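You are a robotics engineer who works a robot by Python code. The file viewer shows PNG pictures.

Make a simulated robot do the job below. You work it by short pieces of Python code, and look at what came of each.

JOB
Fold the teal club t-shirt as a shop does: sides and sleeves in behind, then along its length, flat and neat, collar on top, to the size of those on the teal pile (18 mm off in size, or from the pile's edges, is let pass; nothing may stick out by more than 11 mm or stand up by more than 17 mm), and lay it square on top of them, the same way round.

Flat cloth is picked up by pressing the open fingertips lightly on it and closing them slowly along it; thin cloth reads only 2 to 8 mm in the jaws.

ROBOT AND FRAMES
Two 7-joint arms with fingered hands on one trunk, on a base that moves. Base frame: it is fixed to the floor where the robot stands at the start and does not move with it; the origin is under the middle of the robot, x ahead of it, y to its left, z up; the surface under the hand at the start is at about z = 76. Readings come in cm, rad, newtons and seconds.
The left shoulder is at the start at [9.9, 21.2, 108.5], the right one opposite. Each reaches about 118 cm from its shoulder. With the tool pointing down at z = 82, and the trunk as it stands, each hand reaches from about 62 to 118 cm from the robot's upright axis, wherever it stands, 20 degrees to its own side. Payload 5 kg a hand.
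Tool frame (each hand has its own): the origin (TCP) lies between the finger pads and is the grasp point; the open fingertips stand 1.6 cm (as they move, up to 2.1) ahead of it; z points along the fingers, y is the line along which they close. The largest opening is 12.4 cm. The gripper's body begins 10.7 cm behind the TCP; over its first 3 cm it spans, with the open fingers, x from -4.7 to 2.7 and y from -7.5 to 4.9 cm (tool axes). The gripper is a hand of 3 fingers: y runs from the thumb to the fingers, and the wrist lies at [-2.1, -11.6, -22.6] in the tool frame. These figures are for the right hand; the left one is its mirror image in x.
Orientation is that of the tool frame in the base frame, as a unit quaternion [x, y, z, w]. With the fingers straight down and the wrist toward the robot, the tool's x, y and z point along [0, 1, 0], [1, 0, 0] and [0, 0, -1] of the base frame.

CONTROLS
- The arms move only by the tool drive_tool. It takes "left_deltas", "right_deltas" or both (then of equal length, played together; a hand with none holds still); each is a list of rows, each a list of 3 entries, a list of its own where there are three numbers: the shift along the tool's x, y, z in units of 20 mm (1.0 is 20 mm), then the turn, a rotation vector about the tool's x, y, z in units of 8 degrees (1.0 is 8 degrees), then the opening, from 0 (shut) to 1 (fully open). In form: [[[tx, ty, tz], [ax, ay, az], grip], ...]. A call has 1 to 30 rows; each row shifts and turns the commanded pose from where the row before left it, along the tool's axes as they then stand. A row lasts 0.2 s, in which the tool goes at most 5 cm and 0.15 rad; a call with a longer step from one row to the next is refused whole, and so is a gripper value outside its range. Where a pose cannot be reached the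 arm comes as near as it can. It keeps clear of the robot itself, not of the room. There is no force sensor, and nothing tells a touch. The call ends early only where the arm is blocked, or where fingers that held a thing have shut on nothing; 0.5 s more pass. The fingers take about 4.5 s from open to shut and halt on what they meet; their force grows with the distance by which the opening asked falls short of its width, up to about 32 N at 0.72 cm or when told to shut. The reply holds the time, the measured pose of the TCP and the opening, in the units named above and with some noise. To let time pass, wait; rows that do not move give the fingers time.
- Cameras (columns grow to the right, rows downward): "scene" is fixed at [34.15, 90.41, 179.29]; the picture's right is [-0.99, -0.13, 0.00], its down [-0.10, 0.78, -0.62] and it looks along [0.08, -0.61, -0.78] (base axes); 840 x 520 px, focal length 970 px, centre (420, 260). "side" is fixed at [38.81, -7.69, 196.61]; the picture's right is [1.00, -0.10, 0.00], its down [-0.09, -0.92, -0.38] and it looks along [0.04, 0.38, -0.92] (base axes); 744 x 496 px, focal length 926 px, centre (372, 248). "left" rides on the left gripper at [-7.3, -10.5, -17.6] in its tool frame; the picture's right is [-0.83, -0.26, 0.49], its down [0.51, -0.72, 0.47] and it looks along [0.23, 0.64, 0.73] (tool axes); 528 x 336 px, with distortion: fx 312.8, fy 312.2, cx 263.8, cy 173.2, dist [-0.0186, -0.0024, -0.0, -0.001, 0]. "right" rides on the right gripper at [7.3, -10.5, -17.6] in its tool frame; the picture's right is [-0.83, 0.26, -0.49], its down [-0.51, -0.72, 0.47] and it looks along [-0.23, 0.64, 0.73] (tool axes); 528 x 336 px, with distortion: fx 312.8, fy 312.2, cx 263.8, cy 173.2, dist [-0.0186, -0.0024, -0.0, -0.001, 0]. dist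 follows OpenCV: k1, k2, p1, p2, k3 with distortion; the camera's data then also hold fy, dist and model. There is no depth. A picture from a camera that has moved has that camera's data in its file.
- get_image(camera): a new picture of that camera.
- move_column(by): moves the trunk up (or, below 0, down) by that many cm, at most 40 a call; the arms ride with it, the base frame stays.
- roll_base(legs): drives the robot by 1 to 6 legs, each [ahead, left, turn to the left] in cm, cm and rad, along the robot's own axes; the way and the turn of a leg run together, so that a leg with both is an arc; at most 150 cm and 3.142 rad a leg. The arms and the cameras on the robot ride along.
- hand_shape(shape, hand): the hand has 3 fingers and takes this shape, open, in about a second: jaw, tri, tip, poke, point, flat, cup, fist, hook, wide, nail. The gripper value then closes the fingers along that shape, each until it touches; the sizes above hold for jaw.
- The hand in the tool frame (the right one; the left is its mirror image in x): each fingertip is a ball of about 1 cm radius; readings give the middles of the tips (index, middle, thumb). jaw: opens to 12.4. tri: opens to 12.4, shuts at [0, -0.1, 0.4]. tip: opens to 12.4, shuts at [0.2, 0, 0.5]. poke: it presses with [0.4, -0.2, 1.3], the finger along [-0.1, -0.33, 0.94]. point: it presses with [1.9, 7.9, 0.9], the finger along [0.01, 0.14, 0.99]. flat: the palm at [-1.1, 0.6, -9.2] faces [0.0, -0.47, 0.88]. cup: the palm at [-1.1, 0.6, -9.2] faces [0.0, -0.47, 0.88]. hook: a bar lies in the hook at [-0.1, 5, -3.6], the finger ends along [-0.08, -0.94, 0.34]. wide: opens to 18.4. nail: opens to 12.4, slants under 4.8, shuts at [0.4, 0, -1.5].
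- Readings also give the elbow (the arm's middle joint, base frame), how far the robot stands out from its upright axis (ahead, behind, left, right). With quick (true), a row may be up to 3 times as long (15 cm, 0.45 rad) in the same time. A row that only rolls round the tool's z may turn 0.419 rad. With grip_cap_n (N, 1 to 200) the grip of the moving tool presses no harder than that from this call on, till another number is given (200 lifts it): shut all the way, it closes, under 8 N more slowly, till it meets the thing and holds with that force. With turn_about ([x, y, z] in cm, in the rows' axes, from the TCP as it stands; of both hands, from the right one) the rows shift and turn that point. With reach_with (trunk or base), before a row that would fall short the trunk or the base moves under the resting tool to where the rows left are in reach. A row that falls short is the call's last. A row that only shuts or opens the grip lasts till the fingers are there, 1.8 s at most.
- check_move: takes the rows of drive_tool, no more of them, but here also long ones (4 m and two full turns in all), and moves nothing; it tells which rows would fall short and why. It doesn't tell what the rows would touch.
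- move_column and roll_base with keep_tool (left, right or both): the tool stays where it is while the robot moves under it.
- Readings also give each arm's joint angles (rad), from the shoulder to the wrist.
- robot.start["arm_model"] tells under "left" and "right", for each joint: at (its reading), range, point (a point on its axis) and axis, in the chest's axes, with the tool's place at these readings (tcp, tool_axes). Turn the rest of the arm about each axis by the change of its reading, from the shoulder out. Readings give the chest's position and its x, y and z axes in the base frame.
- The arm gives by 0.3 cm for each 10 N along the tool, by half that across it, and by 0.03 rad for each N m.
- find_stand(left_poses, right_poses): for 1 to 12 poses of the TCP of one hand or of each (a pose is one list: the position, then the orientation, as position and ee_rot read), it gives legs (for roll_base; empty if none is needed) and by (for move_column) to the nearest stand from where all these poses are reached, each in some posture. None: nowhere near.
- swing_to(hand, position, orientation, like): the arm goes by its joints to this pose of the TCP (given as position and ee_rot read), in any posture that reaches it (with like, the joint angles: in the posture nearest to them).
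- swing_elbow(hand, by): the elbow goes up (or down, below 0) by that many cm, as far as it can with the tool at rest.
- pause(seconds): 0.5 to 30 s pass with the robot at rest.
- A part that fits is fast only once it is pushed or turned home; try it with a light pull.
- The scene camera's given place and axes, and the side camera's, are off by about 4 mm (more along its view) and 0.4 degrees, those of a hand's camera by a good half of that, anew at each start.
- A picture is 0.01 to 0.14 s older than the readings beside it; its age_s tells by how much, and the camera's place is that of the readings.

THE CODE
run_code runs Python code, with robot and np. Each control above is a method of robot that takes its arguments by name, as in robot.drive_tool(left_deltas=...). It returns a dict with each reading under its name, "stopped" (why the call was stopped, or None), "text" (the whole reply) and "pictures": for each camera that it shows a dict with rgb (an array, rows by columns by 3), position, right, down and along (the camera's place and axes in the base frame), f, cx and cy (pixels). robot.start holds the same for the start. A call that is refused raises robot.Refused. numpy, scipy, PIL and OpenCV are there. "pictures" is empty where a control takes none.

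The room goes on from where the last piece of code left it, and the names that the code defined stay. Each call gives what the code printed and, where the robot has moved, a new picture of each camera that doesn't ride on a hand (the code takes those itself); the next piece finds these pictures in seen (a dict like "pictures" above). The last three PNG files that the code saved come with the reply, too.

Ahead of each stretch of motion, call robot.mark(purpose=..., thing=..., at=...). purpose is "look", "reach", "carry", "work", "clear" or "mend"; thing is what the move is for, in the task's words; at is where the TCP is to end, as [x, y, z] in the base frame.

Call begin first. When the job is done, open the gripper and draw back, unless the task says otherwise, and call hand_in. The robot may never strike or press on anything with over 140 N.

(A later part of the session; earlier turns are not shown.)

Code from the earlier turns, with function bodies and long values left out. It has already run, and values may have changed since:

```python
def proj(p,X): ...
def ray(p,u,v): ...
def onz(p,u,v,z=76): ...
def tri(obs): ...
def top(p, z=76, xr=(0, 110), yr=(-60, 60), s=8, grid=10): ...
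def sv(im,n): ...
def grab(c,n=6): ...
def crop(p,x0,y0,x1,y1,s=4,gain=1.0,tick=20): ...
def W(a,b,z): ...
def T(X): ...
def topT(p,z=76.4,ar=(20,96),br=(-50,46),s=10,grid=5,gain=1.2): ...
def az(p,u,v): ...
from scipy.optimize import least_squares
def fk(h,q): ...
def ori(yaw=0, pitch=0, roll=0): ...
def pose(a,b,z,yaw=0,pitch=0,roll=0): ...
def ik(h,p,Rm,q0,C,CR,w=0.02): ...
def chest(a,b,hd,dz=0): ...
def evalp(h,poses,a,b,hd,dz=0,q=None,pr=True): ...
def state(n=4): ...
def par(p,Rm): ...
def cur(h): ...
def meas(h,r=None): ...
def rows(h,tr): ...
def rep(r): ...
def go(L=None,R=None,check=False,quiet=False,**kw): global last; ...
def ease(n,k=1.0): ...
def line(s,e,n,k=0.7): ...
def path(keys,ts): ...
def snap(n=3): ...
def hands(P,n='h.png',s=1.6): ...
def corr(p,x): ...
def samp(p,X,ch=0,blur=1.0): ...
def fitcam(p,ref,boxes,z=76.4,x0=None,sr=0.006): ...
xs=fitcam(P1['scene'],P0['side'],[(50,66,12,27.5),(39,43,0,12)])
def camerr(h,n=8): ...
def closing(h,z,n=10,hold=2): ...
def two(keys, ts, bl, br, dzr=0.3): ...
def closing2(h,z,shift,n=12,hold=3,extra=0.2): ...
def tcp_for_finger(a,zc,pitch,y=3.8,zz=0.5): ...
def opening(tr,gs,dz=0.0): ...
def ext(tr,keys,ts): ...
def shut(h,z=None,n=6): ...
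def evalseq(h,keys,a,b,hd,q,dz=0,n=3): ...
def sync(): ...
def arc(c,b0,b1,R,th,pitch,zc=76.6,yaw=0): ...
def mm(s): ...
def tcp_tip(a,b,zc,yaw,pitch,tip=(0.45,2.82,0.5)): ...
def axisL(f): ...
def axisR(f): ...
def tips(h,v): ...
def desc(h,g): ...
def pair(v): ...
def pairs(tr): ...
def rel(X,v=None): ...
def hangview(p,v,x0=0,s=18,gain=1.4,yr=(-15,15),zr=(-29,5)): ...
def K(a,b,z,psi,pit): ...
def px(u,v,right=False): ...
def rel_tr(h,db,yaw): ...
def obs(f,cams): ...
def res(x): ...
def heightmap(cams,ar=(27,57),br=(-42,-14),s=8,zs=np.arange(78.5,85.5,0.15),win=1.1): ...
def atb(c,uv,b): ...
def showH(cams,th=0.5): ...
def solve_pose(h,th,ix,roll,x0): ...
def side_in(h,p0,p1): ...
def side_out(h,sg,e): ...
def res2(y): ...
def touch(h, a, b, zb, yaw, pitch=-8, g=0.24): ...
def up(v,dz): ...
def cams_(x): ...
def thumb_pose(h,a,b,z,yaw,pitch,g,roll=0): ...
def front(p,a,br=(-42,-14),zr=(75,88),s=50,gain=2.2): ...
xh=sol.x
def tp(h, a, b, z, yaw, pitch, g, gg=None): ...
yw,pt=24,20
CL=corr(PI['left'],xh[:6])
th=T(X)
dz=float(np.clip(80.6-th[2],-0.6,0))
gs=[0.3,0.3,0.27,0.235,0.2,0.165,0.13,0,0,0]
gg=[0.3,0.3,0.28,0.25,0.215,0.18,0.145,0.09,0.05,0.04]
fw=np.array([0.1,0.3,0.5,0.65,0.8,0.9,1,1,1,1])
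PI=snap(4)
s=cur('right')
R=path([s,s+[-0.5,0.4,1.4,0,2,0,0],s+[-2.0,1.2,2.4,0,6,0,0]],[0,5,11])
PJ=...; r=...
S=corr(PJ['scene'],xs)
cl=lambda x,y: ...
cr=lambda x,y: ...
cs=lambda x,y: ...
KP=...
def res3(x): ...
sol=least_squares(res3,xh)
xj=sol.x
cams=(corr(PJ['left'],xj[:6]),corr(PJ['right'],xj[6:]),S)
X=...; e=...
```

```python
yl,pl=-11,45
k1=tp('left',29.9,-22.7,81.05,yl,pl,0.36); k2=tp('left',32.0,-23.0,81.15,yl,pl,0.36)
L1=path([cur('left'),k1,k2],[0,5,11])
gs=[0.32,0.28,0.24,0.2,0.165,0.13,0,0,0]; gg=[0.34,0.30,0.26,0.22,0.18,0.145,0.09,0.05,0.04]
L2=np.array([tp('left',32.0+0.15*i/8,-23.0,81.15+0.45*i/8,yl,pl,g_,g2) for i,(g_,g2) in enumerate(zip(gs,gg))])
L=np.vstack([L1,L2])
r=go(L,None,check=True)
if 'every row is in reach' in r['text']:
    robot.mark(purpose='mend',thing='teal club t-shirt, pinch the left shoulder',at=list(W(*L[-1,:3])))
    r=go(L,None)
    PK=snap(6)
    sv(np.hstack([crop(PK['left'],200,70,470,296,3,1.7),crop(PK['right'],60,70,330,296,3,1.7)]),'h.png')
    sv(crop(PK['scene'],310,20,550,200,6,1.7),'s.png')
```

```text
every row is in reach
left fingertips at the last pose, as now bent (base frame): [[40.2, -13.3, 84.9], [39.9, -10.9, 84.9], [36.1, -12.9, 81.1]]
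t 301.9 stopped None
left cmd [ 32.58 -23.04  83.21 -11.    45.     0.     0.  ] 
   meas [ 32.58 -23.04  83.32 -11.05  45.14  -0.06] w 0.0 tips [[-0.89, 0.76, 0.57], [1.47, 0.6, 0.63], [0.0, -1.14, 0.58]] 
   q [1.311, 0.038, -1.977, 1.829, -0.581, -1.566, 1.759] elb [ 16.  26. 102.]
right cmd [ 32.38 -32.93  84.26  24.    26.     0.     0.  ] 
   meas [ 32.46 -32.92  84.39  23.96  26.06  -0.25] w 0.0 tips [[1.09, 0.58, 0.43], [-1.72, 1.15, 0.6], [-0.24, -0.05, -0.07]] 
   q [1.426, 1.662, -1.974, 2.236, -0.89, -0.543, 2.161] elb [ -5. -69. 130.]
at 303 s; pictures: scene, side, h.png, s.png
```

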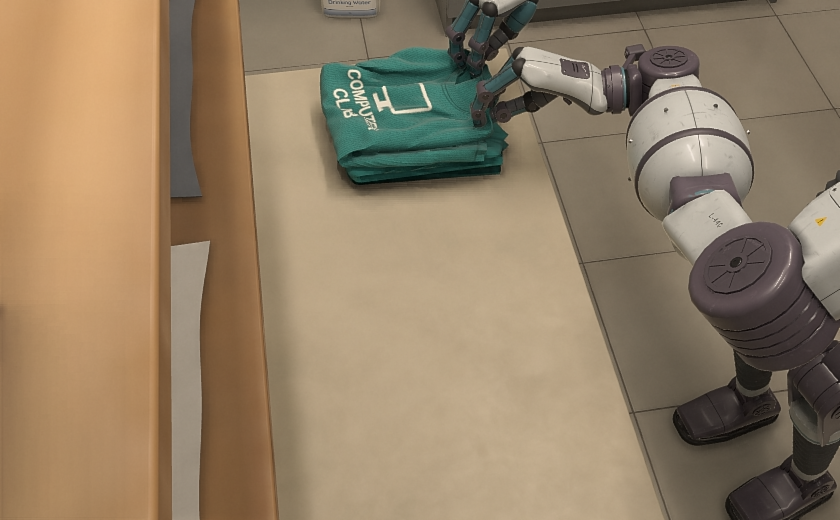

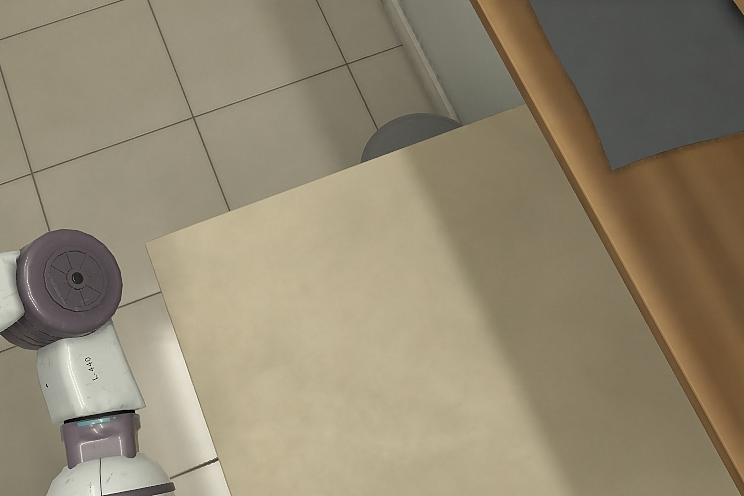

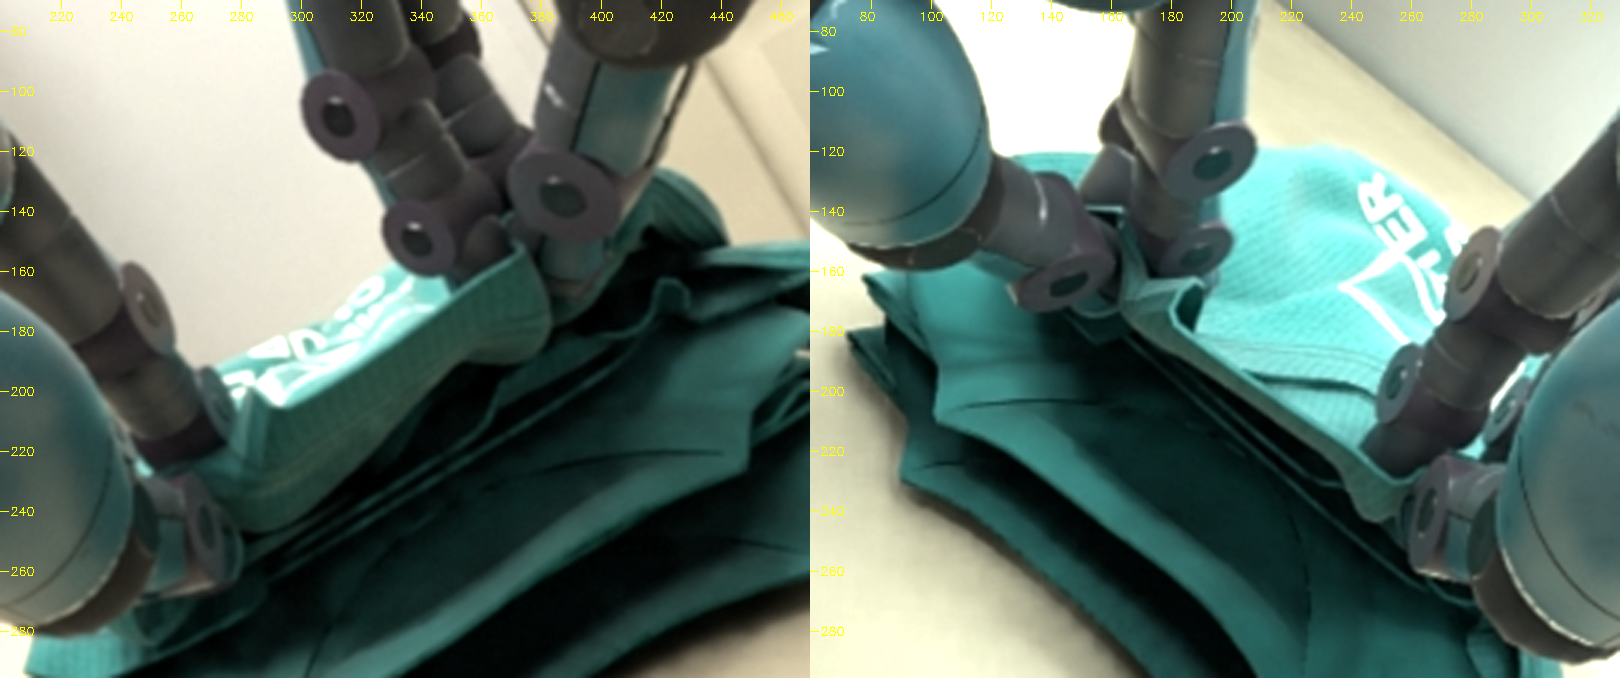

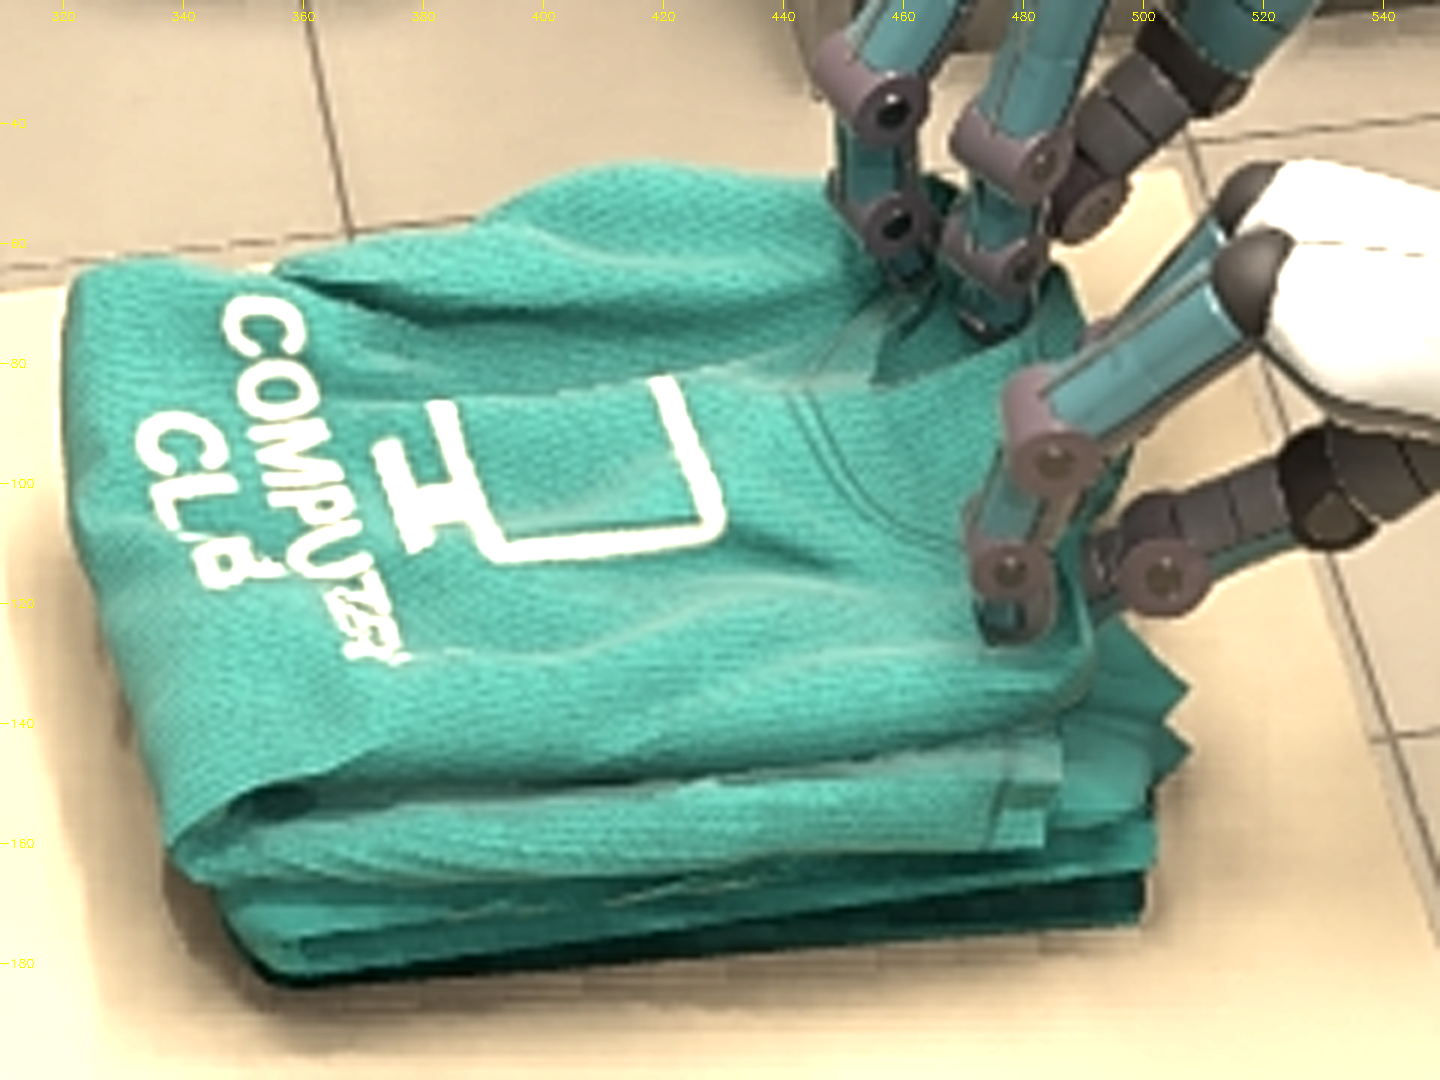

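```python
sl=cur('left'); sr=cur('right')
L=path([sl,sl+[-0.4,1.0,1.0,-3,0,0,0],sl+[-0.75,2.2,0.6,-6,0,0,0],sl+[-0.95,2.3,-0.4,-6,0,0,0]],[0,5,10,15])
R=path([sr,sr+[-0.8,0.6,0.3,-2,0,0,0],sr+[-1.6,1.3,-0.6,-5,0,0,0],sr+[-2.0,1.35,-2.0,-6,0,0,0]],[0,5,10,15])
r=go(L,R,check=True)
if 'every row is in reach' in r['text']:
    robot.mark(purpose='mend',thing='teal club t-shirt, lay the top half straight again',at=list(W(*R[-1,:3])))
    r=go(L,R)
    PL=snap(6)
    sv(np.hstack([crop(PL['left'],200,70,470,296,3,1.7),crop(PL['right'],60,70,330,296,3,1.7)]),'h.png')
    sv(crop(PL['scene'],310,20,550,200,6,1.7),'s.png')
```

```text
every row is in reach
left fingertips at the last pose, as now bent (base frame): [[37.0, -11.9, 82.8], [37.1, -9.3, 83.0], [35.9, -10.6, 82.0]]
right fingertips at the last pose, as now bent (base frame): [[38.2, -20.2, 82.2], [40.2, -22.2, 82.3], [38.3, -21.7, 82.4]]
t 306.3 stopped None
left cmd [ 31.63 -20.74  82.81 -17.    45.     0.     0.  ] 
   meas [ 31.67 -20.83  82.87 -16.53  45.15   0.02] w 0.0 tips [[-1.11, 0.5, 0.62], [1.45, 0.63, 0.56], [0.15, -0.88, 0.34]] 
   q [1.34, 0.119, -2.016, 1.892, -0.618, -1.473, 1.785] elb [ 16.  30. 103.]
right cmd [ 30.38 -31.58  82.26  18.    26.    -0.     0.  ] 
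   meas [ 30.45 -31.59  82.29  18.14  26.02  -0.11] w 0.0 tips [[1.09, 0.58, 0.43], [-1.69, 1.22, 0.62], [-0.24, -0.05, -0.07]] 
   q [1.367, 1.599, -2.012, 2.274, -0.831, -0.747, 2.128] elb [ -3. -68. 128.]
at 307 s; pictures: scene, side, h.png, s.png
```

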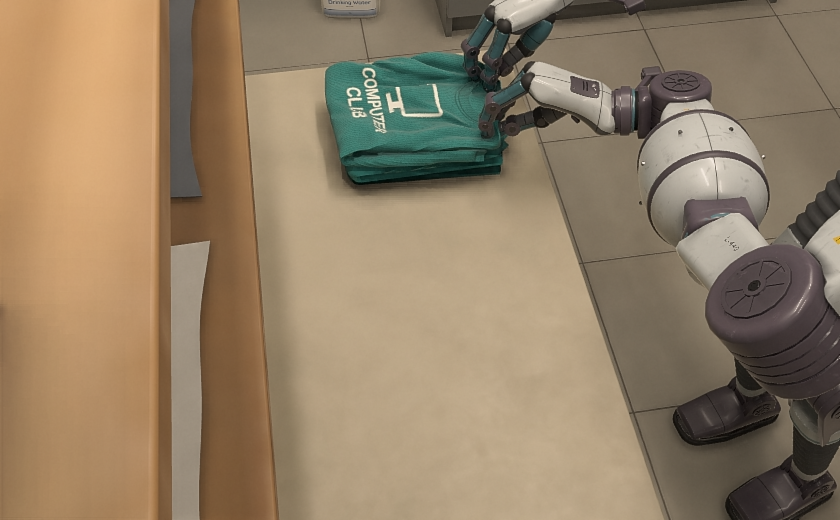

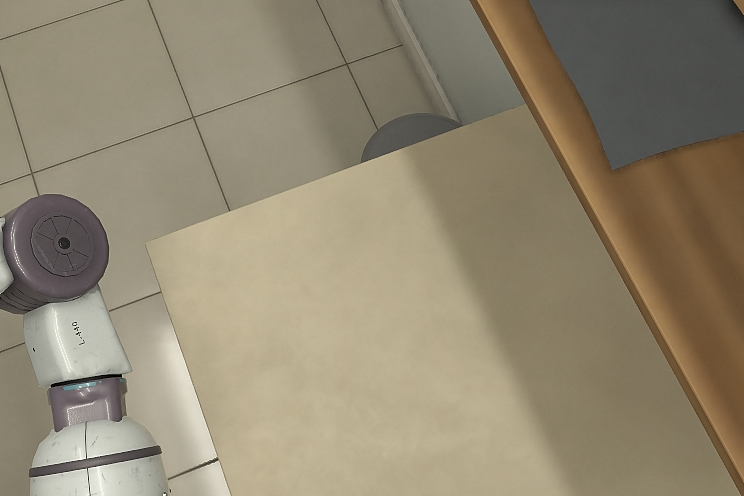

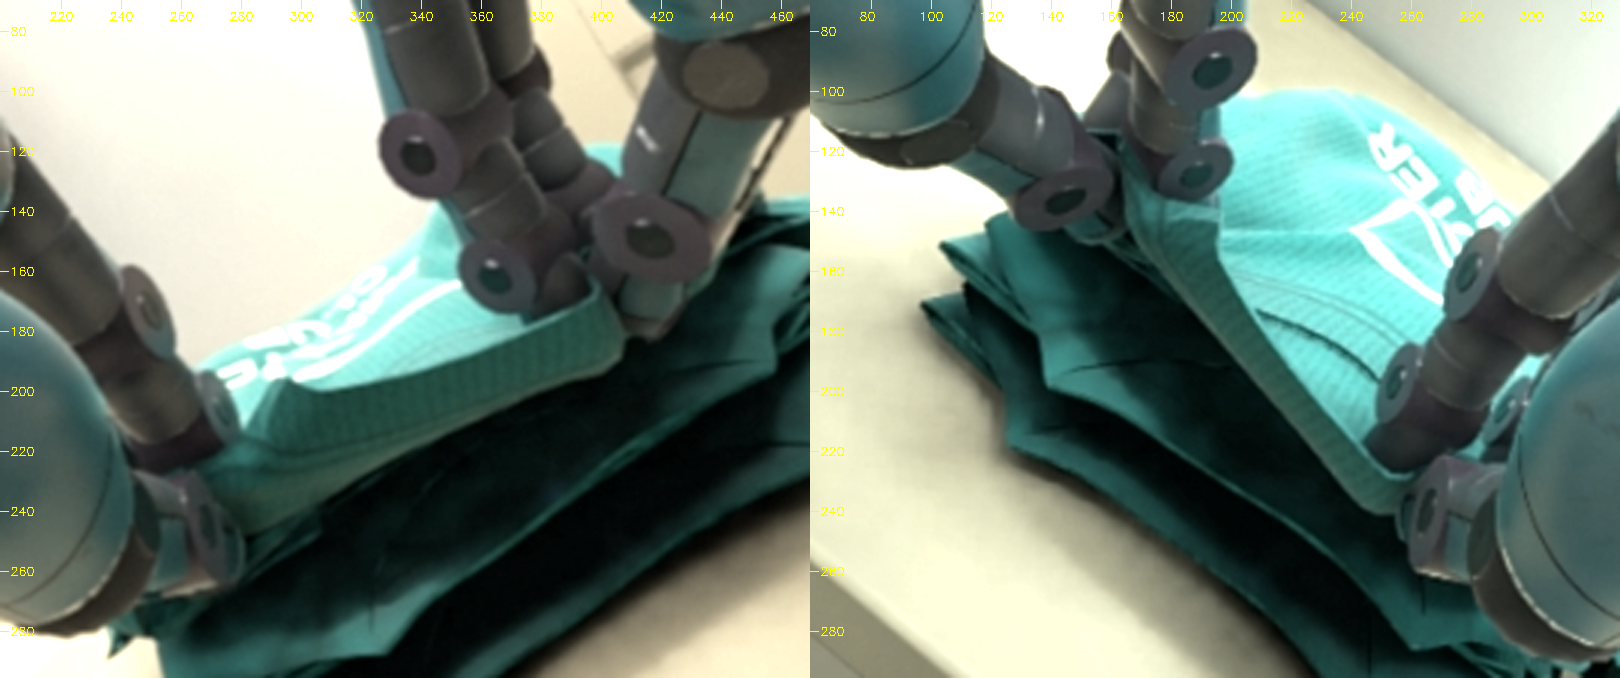

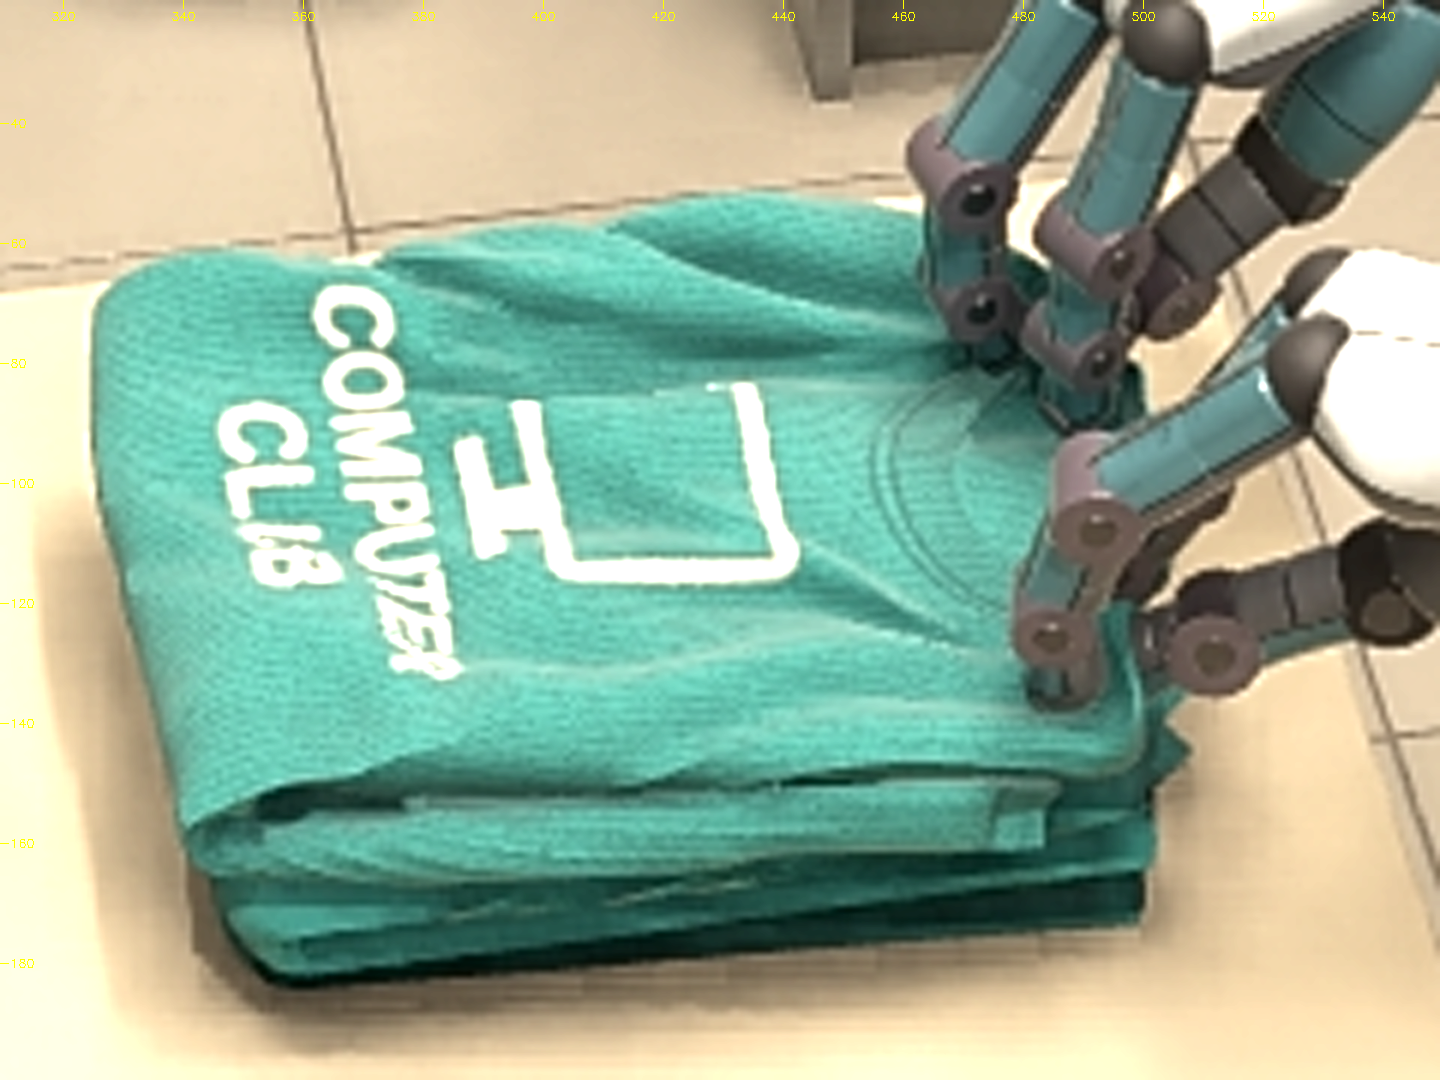

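```python
def release(h,back,dzend):
    s=cur(h); y,p=np.radians(s[3]),np.radians(s[4]); out=[]
    for g_,hf in((0.1,0.3),(0.13,0.75),(0.17,1.1),(0.21,1.4),(0.25,1.65),(0.25,1.8)):
        v=s.copy(); v[6]=g_; v[0]-=hf*np.cos(p)*np.cos(y); v[1]-=hf*np.cos(p)*np.sin(y); v[2]+=hf*np.sin(p); out.append(v)
    e=out[-1]+np.array([-back,0,dzend,0,0,0,0]); m=out[-1]+np.array([-back*0.55,0,0.25*dzend,0,0,0,0])
    return ext(np.array(out),[m,e],[4,9])
L=release('left',4.0,1.5); R=release('right',3.0,1.8)
r=go(L,R,check=True)
if 'every row is in reach' in r['text']:
    robot.mark(purpose='clear',thing='teal club t-shirt, let go of the collar',at=list(W(*R[-1,:3])))
    r=go(L,R)
    PM=snap(8); hands(PM)
    sv(crop(PM['scene'],310,20,550,200,6,1.7),'s.png')
```

```text
every row is in reach
left fingertips at the last pose, as now bent (base frame): [[31.9, -13.1, 85.6], [31.9, -10.5, 85.7], [30.8, -11.8, 84.7]]
right fingertips at the last pose, as now bent (base frame): [[34.0, -22.0, 84.8], [36.1, -24.0, 84.9], [34.1, -23.5, 85.0]]
t 314.2 stopped None
left cmd [ 26.41 -20.37  85.59 -17.    45.     0.     0.25] 
   meas [ 26.39 -20.4   85.69 -16.55  45.33  -0.15] w 3.1 tips [[-0.85, 2.5, 0.48], [1.61, 2.52, 0.48], [0.06, -2.59, 0.29]] 
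   q [1.274, 0.148, -1.986, 2.021, -0.672, -1.548, 1.67] elb [ 14.  31. 100.]
right cmd [ 25.84 -32.08  84.85  18.    26.    -0.     0.25] 
   meas [ 25.89 -32.05  84.93  18.06  26.06  -0.2 ] w 2.98 tips [[0.86, 2.43, 0.5], [-1.45, 2.5, 0.55], [-0.01, -2.59, 0.38]] 
   q [1.332, 1.696, -2.023, 2.375, -0.885, -0.759, 2.117] elb [ -7. -69. 131.]
at 314 s; pictures: scene, side, h.png, s.png
```

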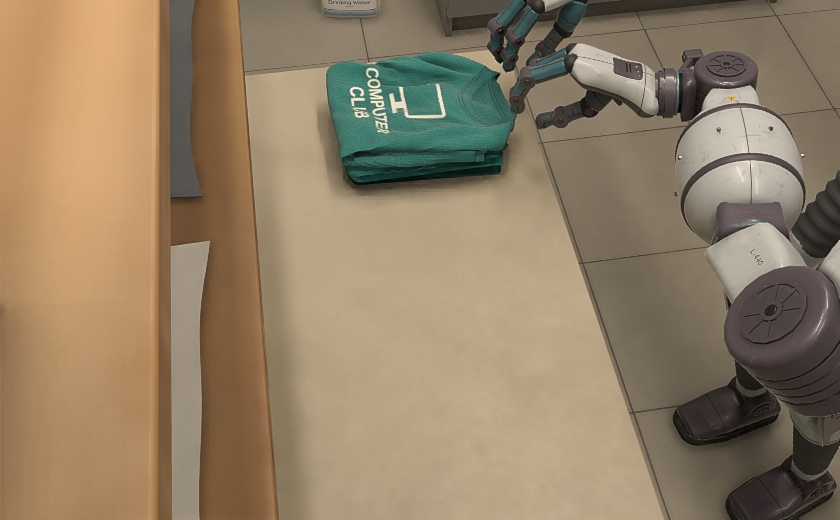

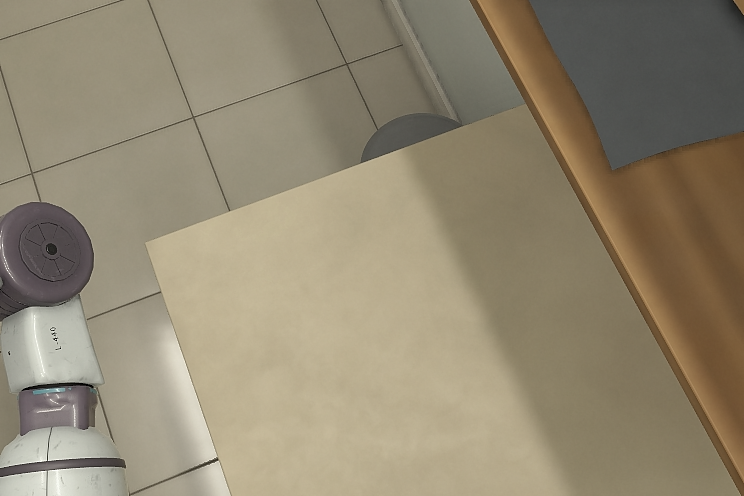

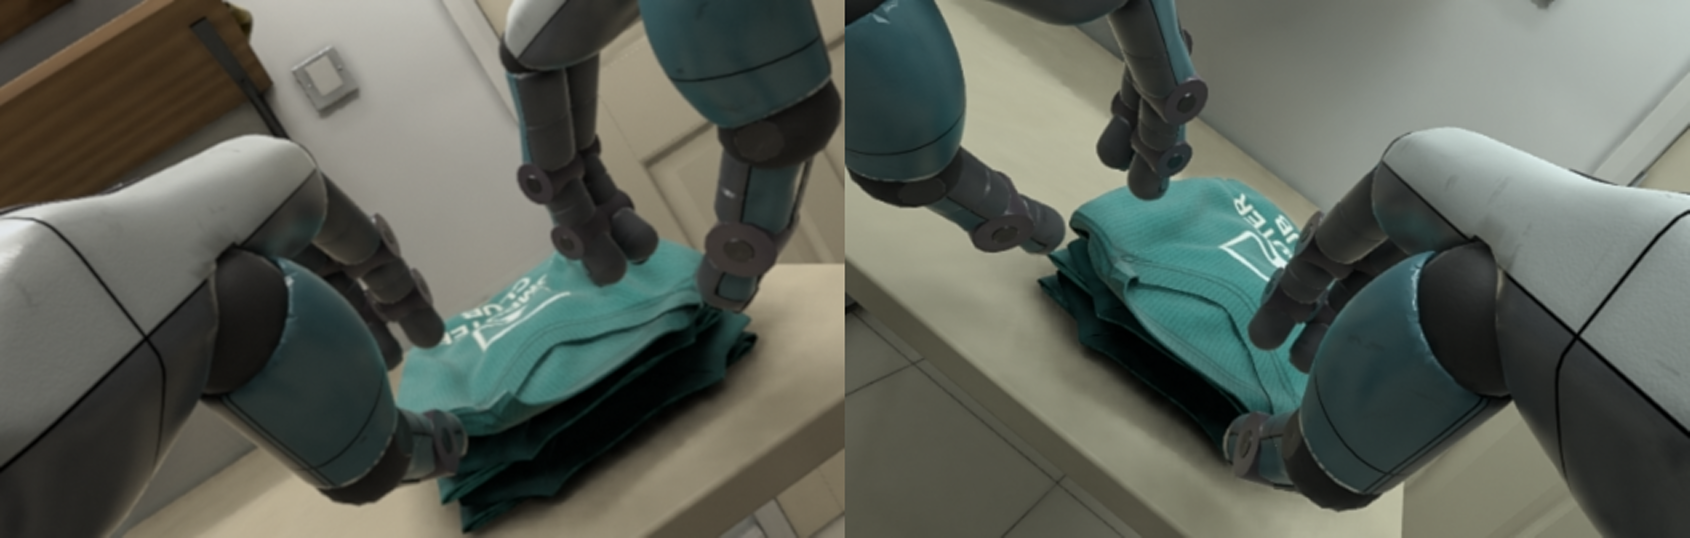

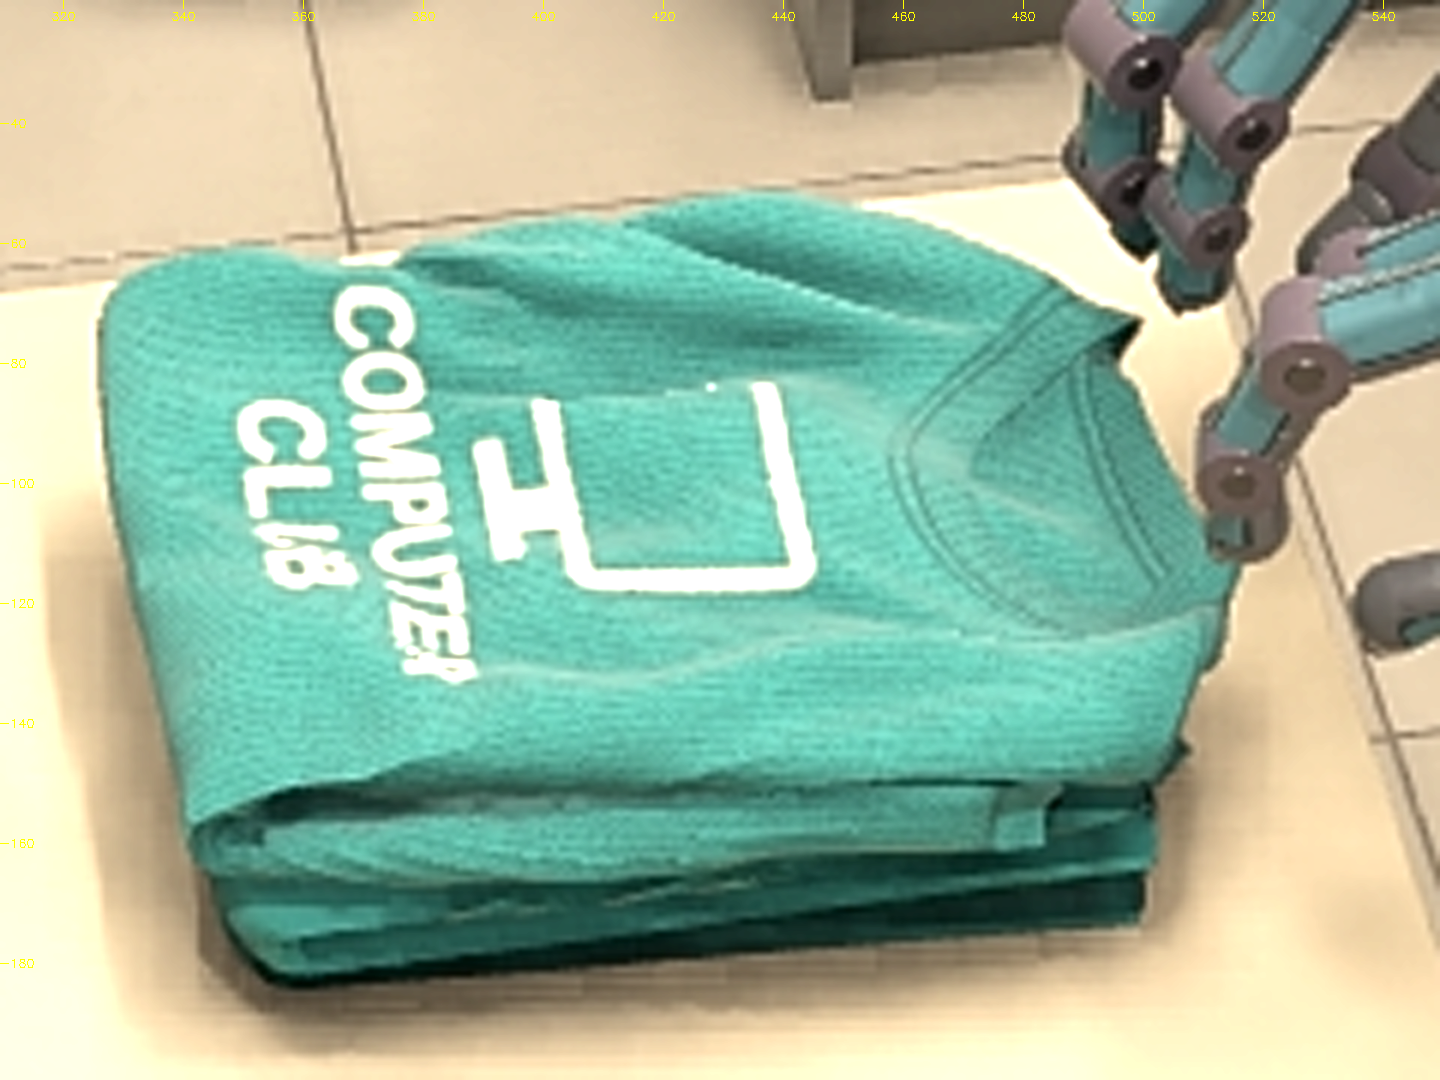

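```python
L=path([cur('left'),[28,-17,92,-16,20,0,0.25],[33.5,-14,98,-14,-12,0,0.25]],[0,9,19])
R=path([cur('right'),[29,-37,91,15,10,0,0.25],[35.5,-41.5,98,12,-14,0,0.25]],[0,9,19])
r=go(L,R,check=True)
if 'every row is in reach' in r['text']:
    robot.mark(purpose='look',thing='teal club t-shirt on the pile, measure it',at=list(W(*R[-1,:3])))
    r=go(L,R)
    PN=snap(8)
    sv(crop(PN['left'],245,20,520,285,5,1.5),'l.png')
    sv(crop(PN['right'],5,20,285,295,5,1.5),'r.png')
    sv(crop(PN['scene'],315,35,525,195,7,1.7),'s.png')
```

```text
every row is in reach
left fingertips at the last pose, as now bent (base frame): [[38.5, -4.7, 97.1], [38.4, -2.2, 97.1], [33.5, -4.0, 98.3]]
right fingertips at the last pose, as now bent (base frame): [[47.6, -27.8, 97.0], [48.7, -29.8, 97.0], [43.7, -30.8, 98.3]]
t 318.5 stopped None
left cmd [ 33.5  -14.    98.   -14.   -12.     0.     0.25] 
   meas [ 33.43 -14.05  98.02 -14.1  -11.86  -0.06] w 3.11 tips [[-0.85, 2.5, 0.48], [1.61, 2.52, 0.48], [0.06, -2.59, 0.29]] 
   q [1.529, 0.145, -1.374, 1.93, 0.819, -1.67, 1.175] elb [ 21.  32. 112.]
right cmd [ 35.5  -41.5   98.    12.   -14.     0.     0.25] 
   meas [ 35.54 -41.49  98.09  12.11 -13.92   0.05] w 2.98 tips [[0.86, 2.43, 0.5], [-1.45, 2.5, 0.55], [-0.01, -2.59, 0.38]] 
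   q [1.037, 1.733, -0.951, 2.159, 1.304, -0.927, 0.572] elb [ -5. -68. 136.]
at 319 s; pictures: scene, side, l.png, r.png, s.png
```

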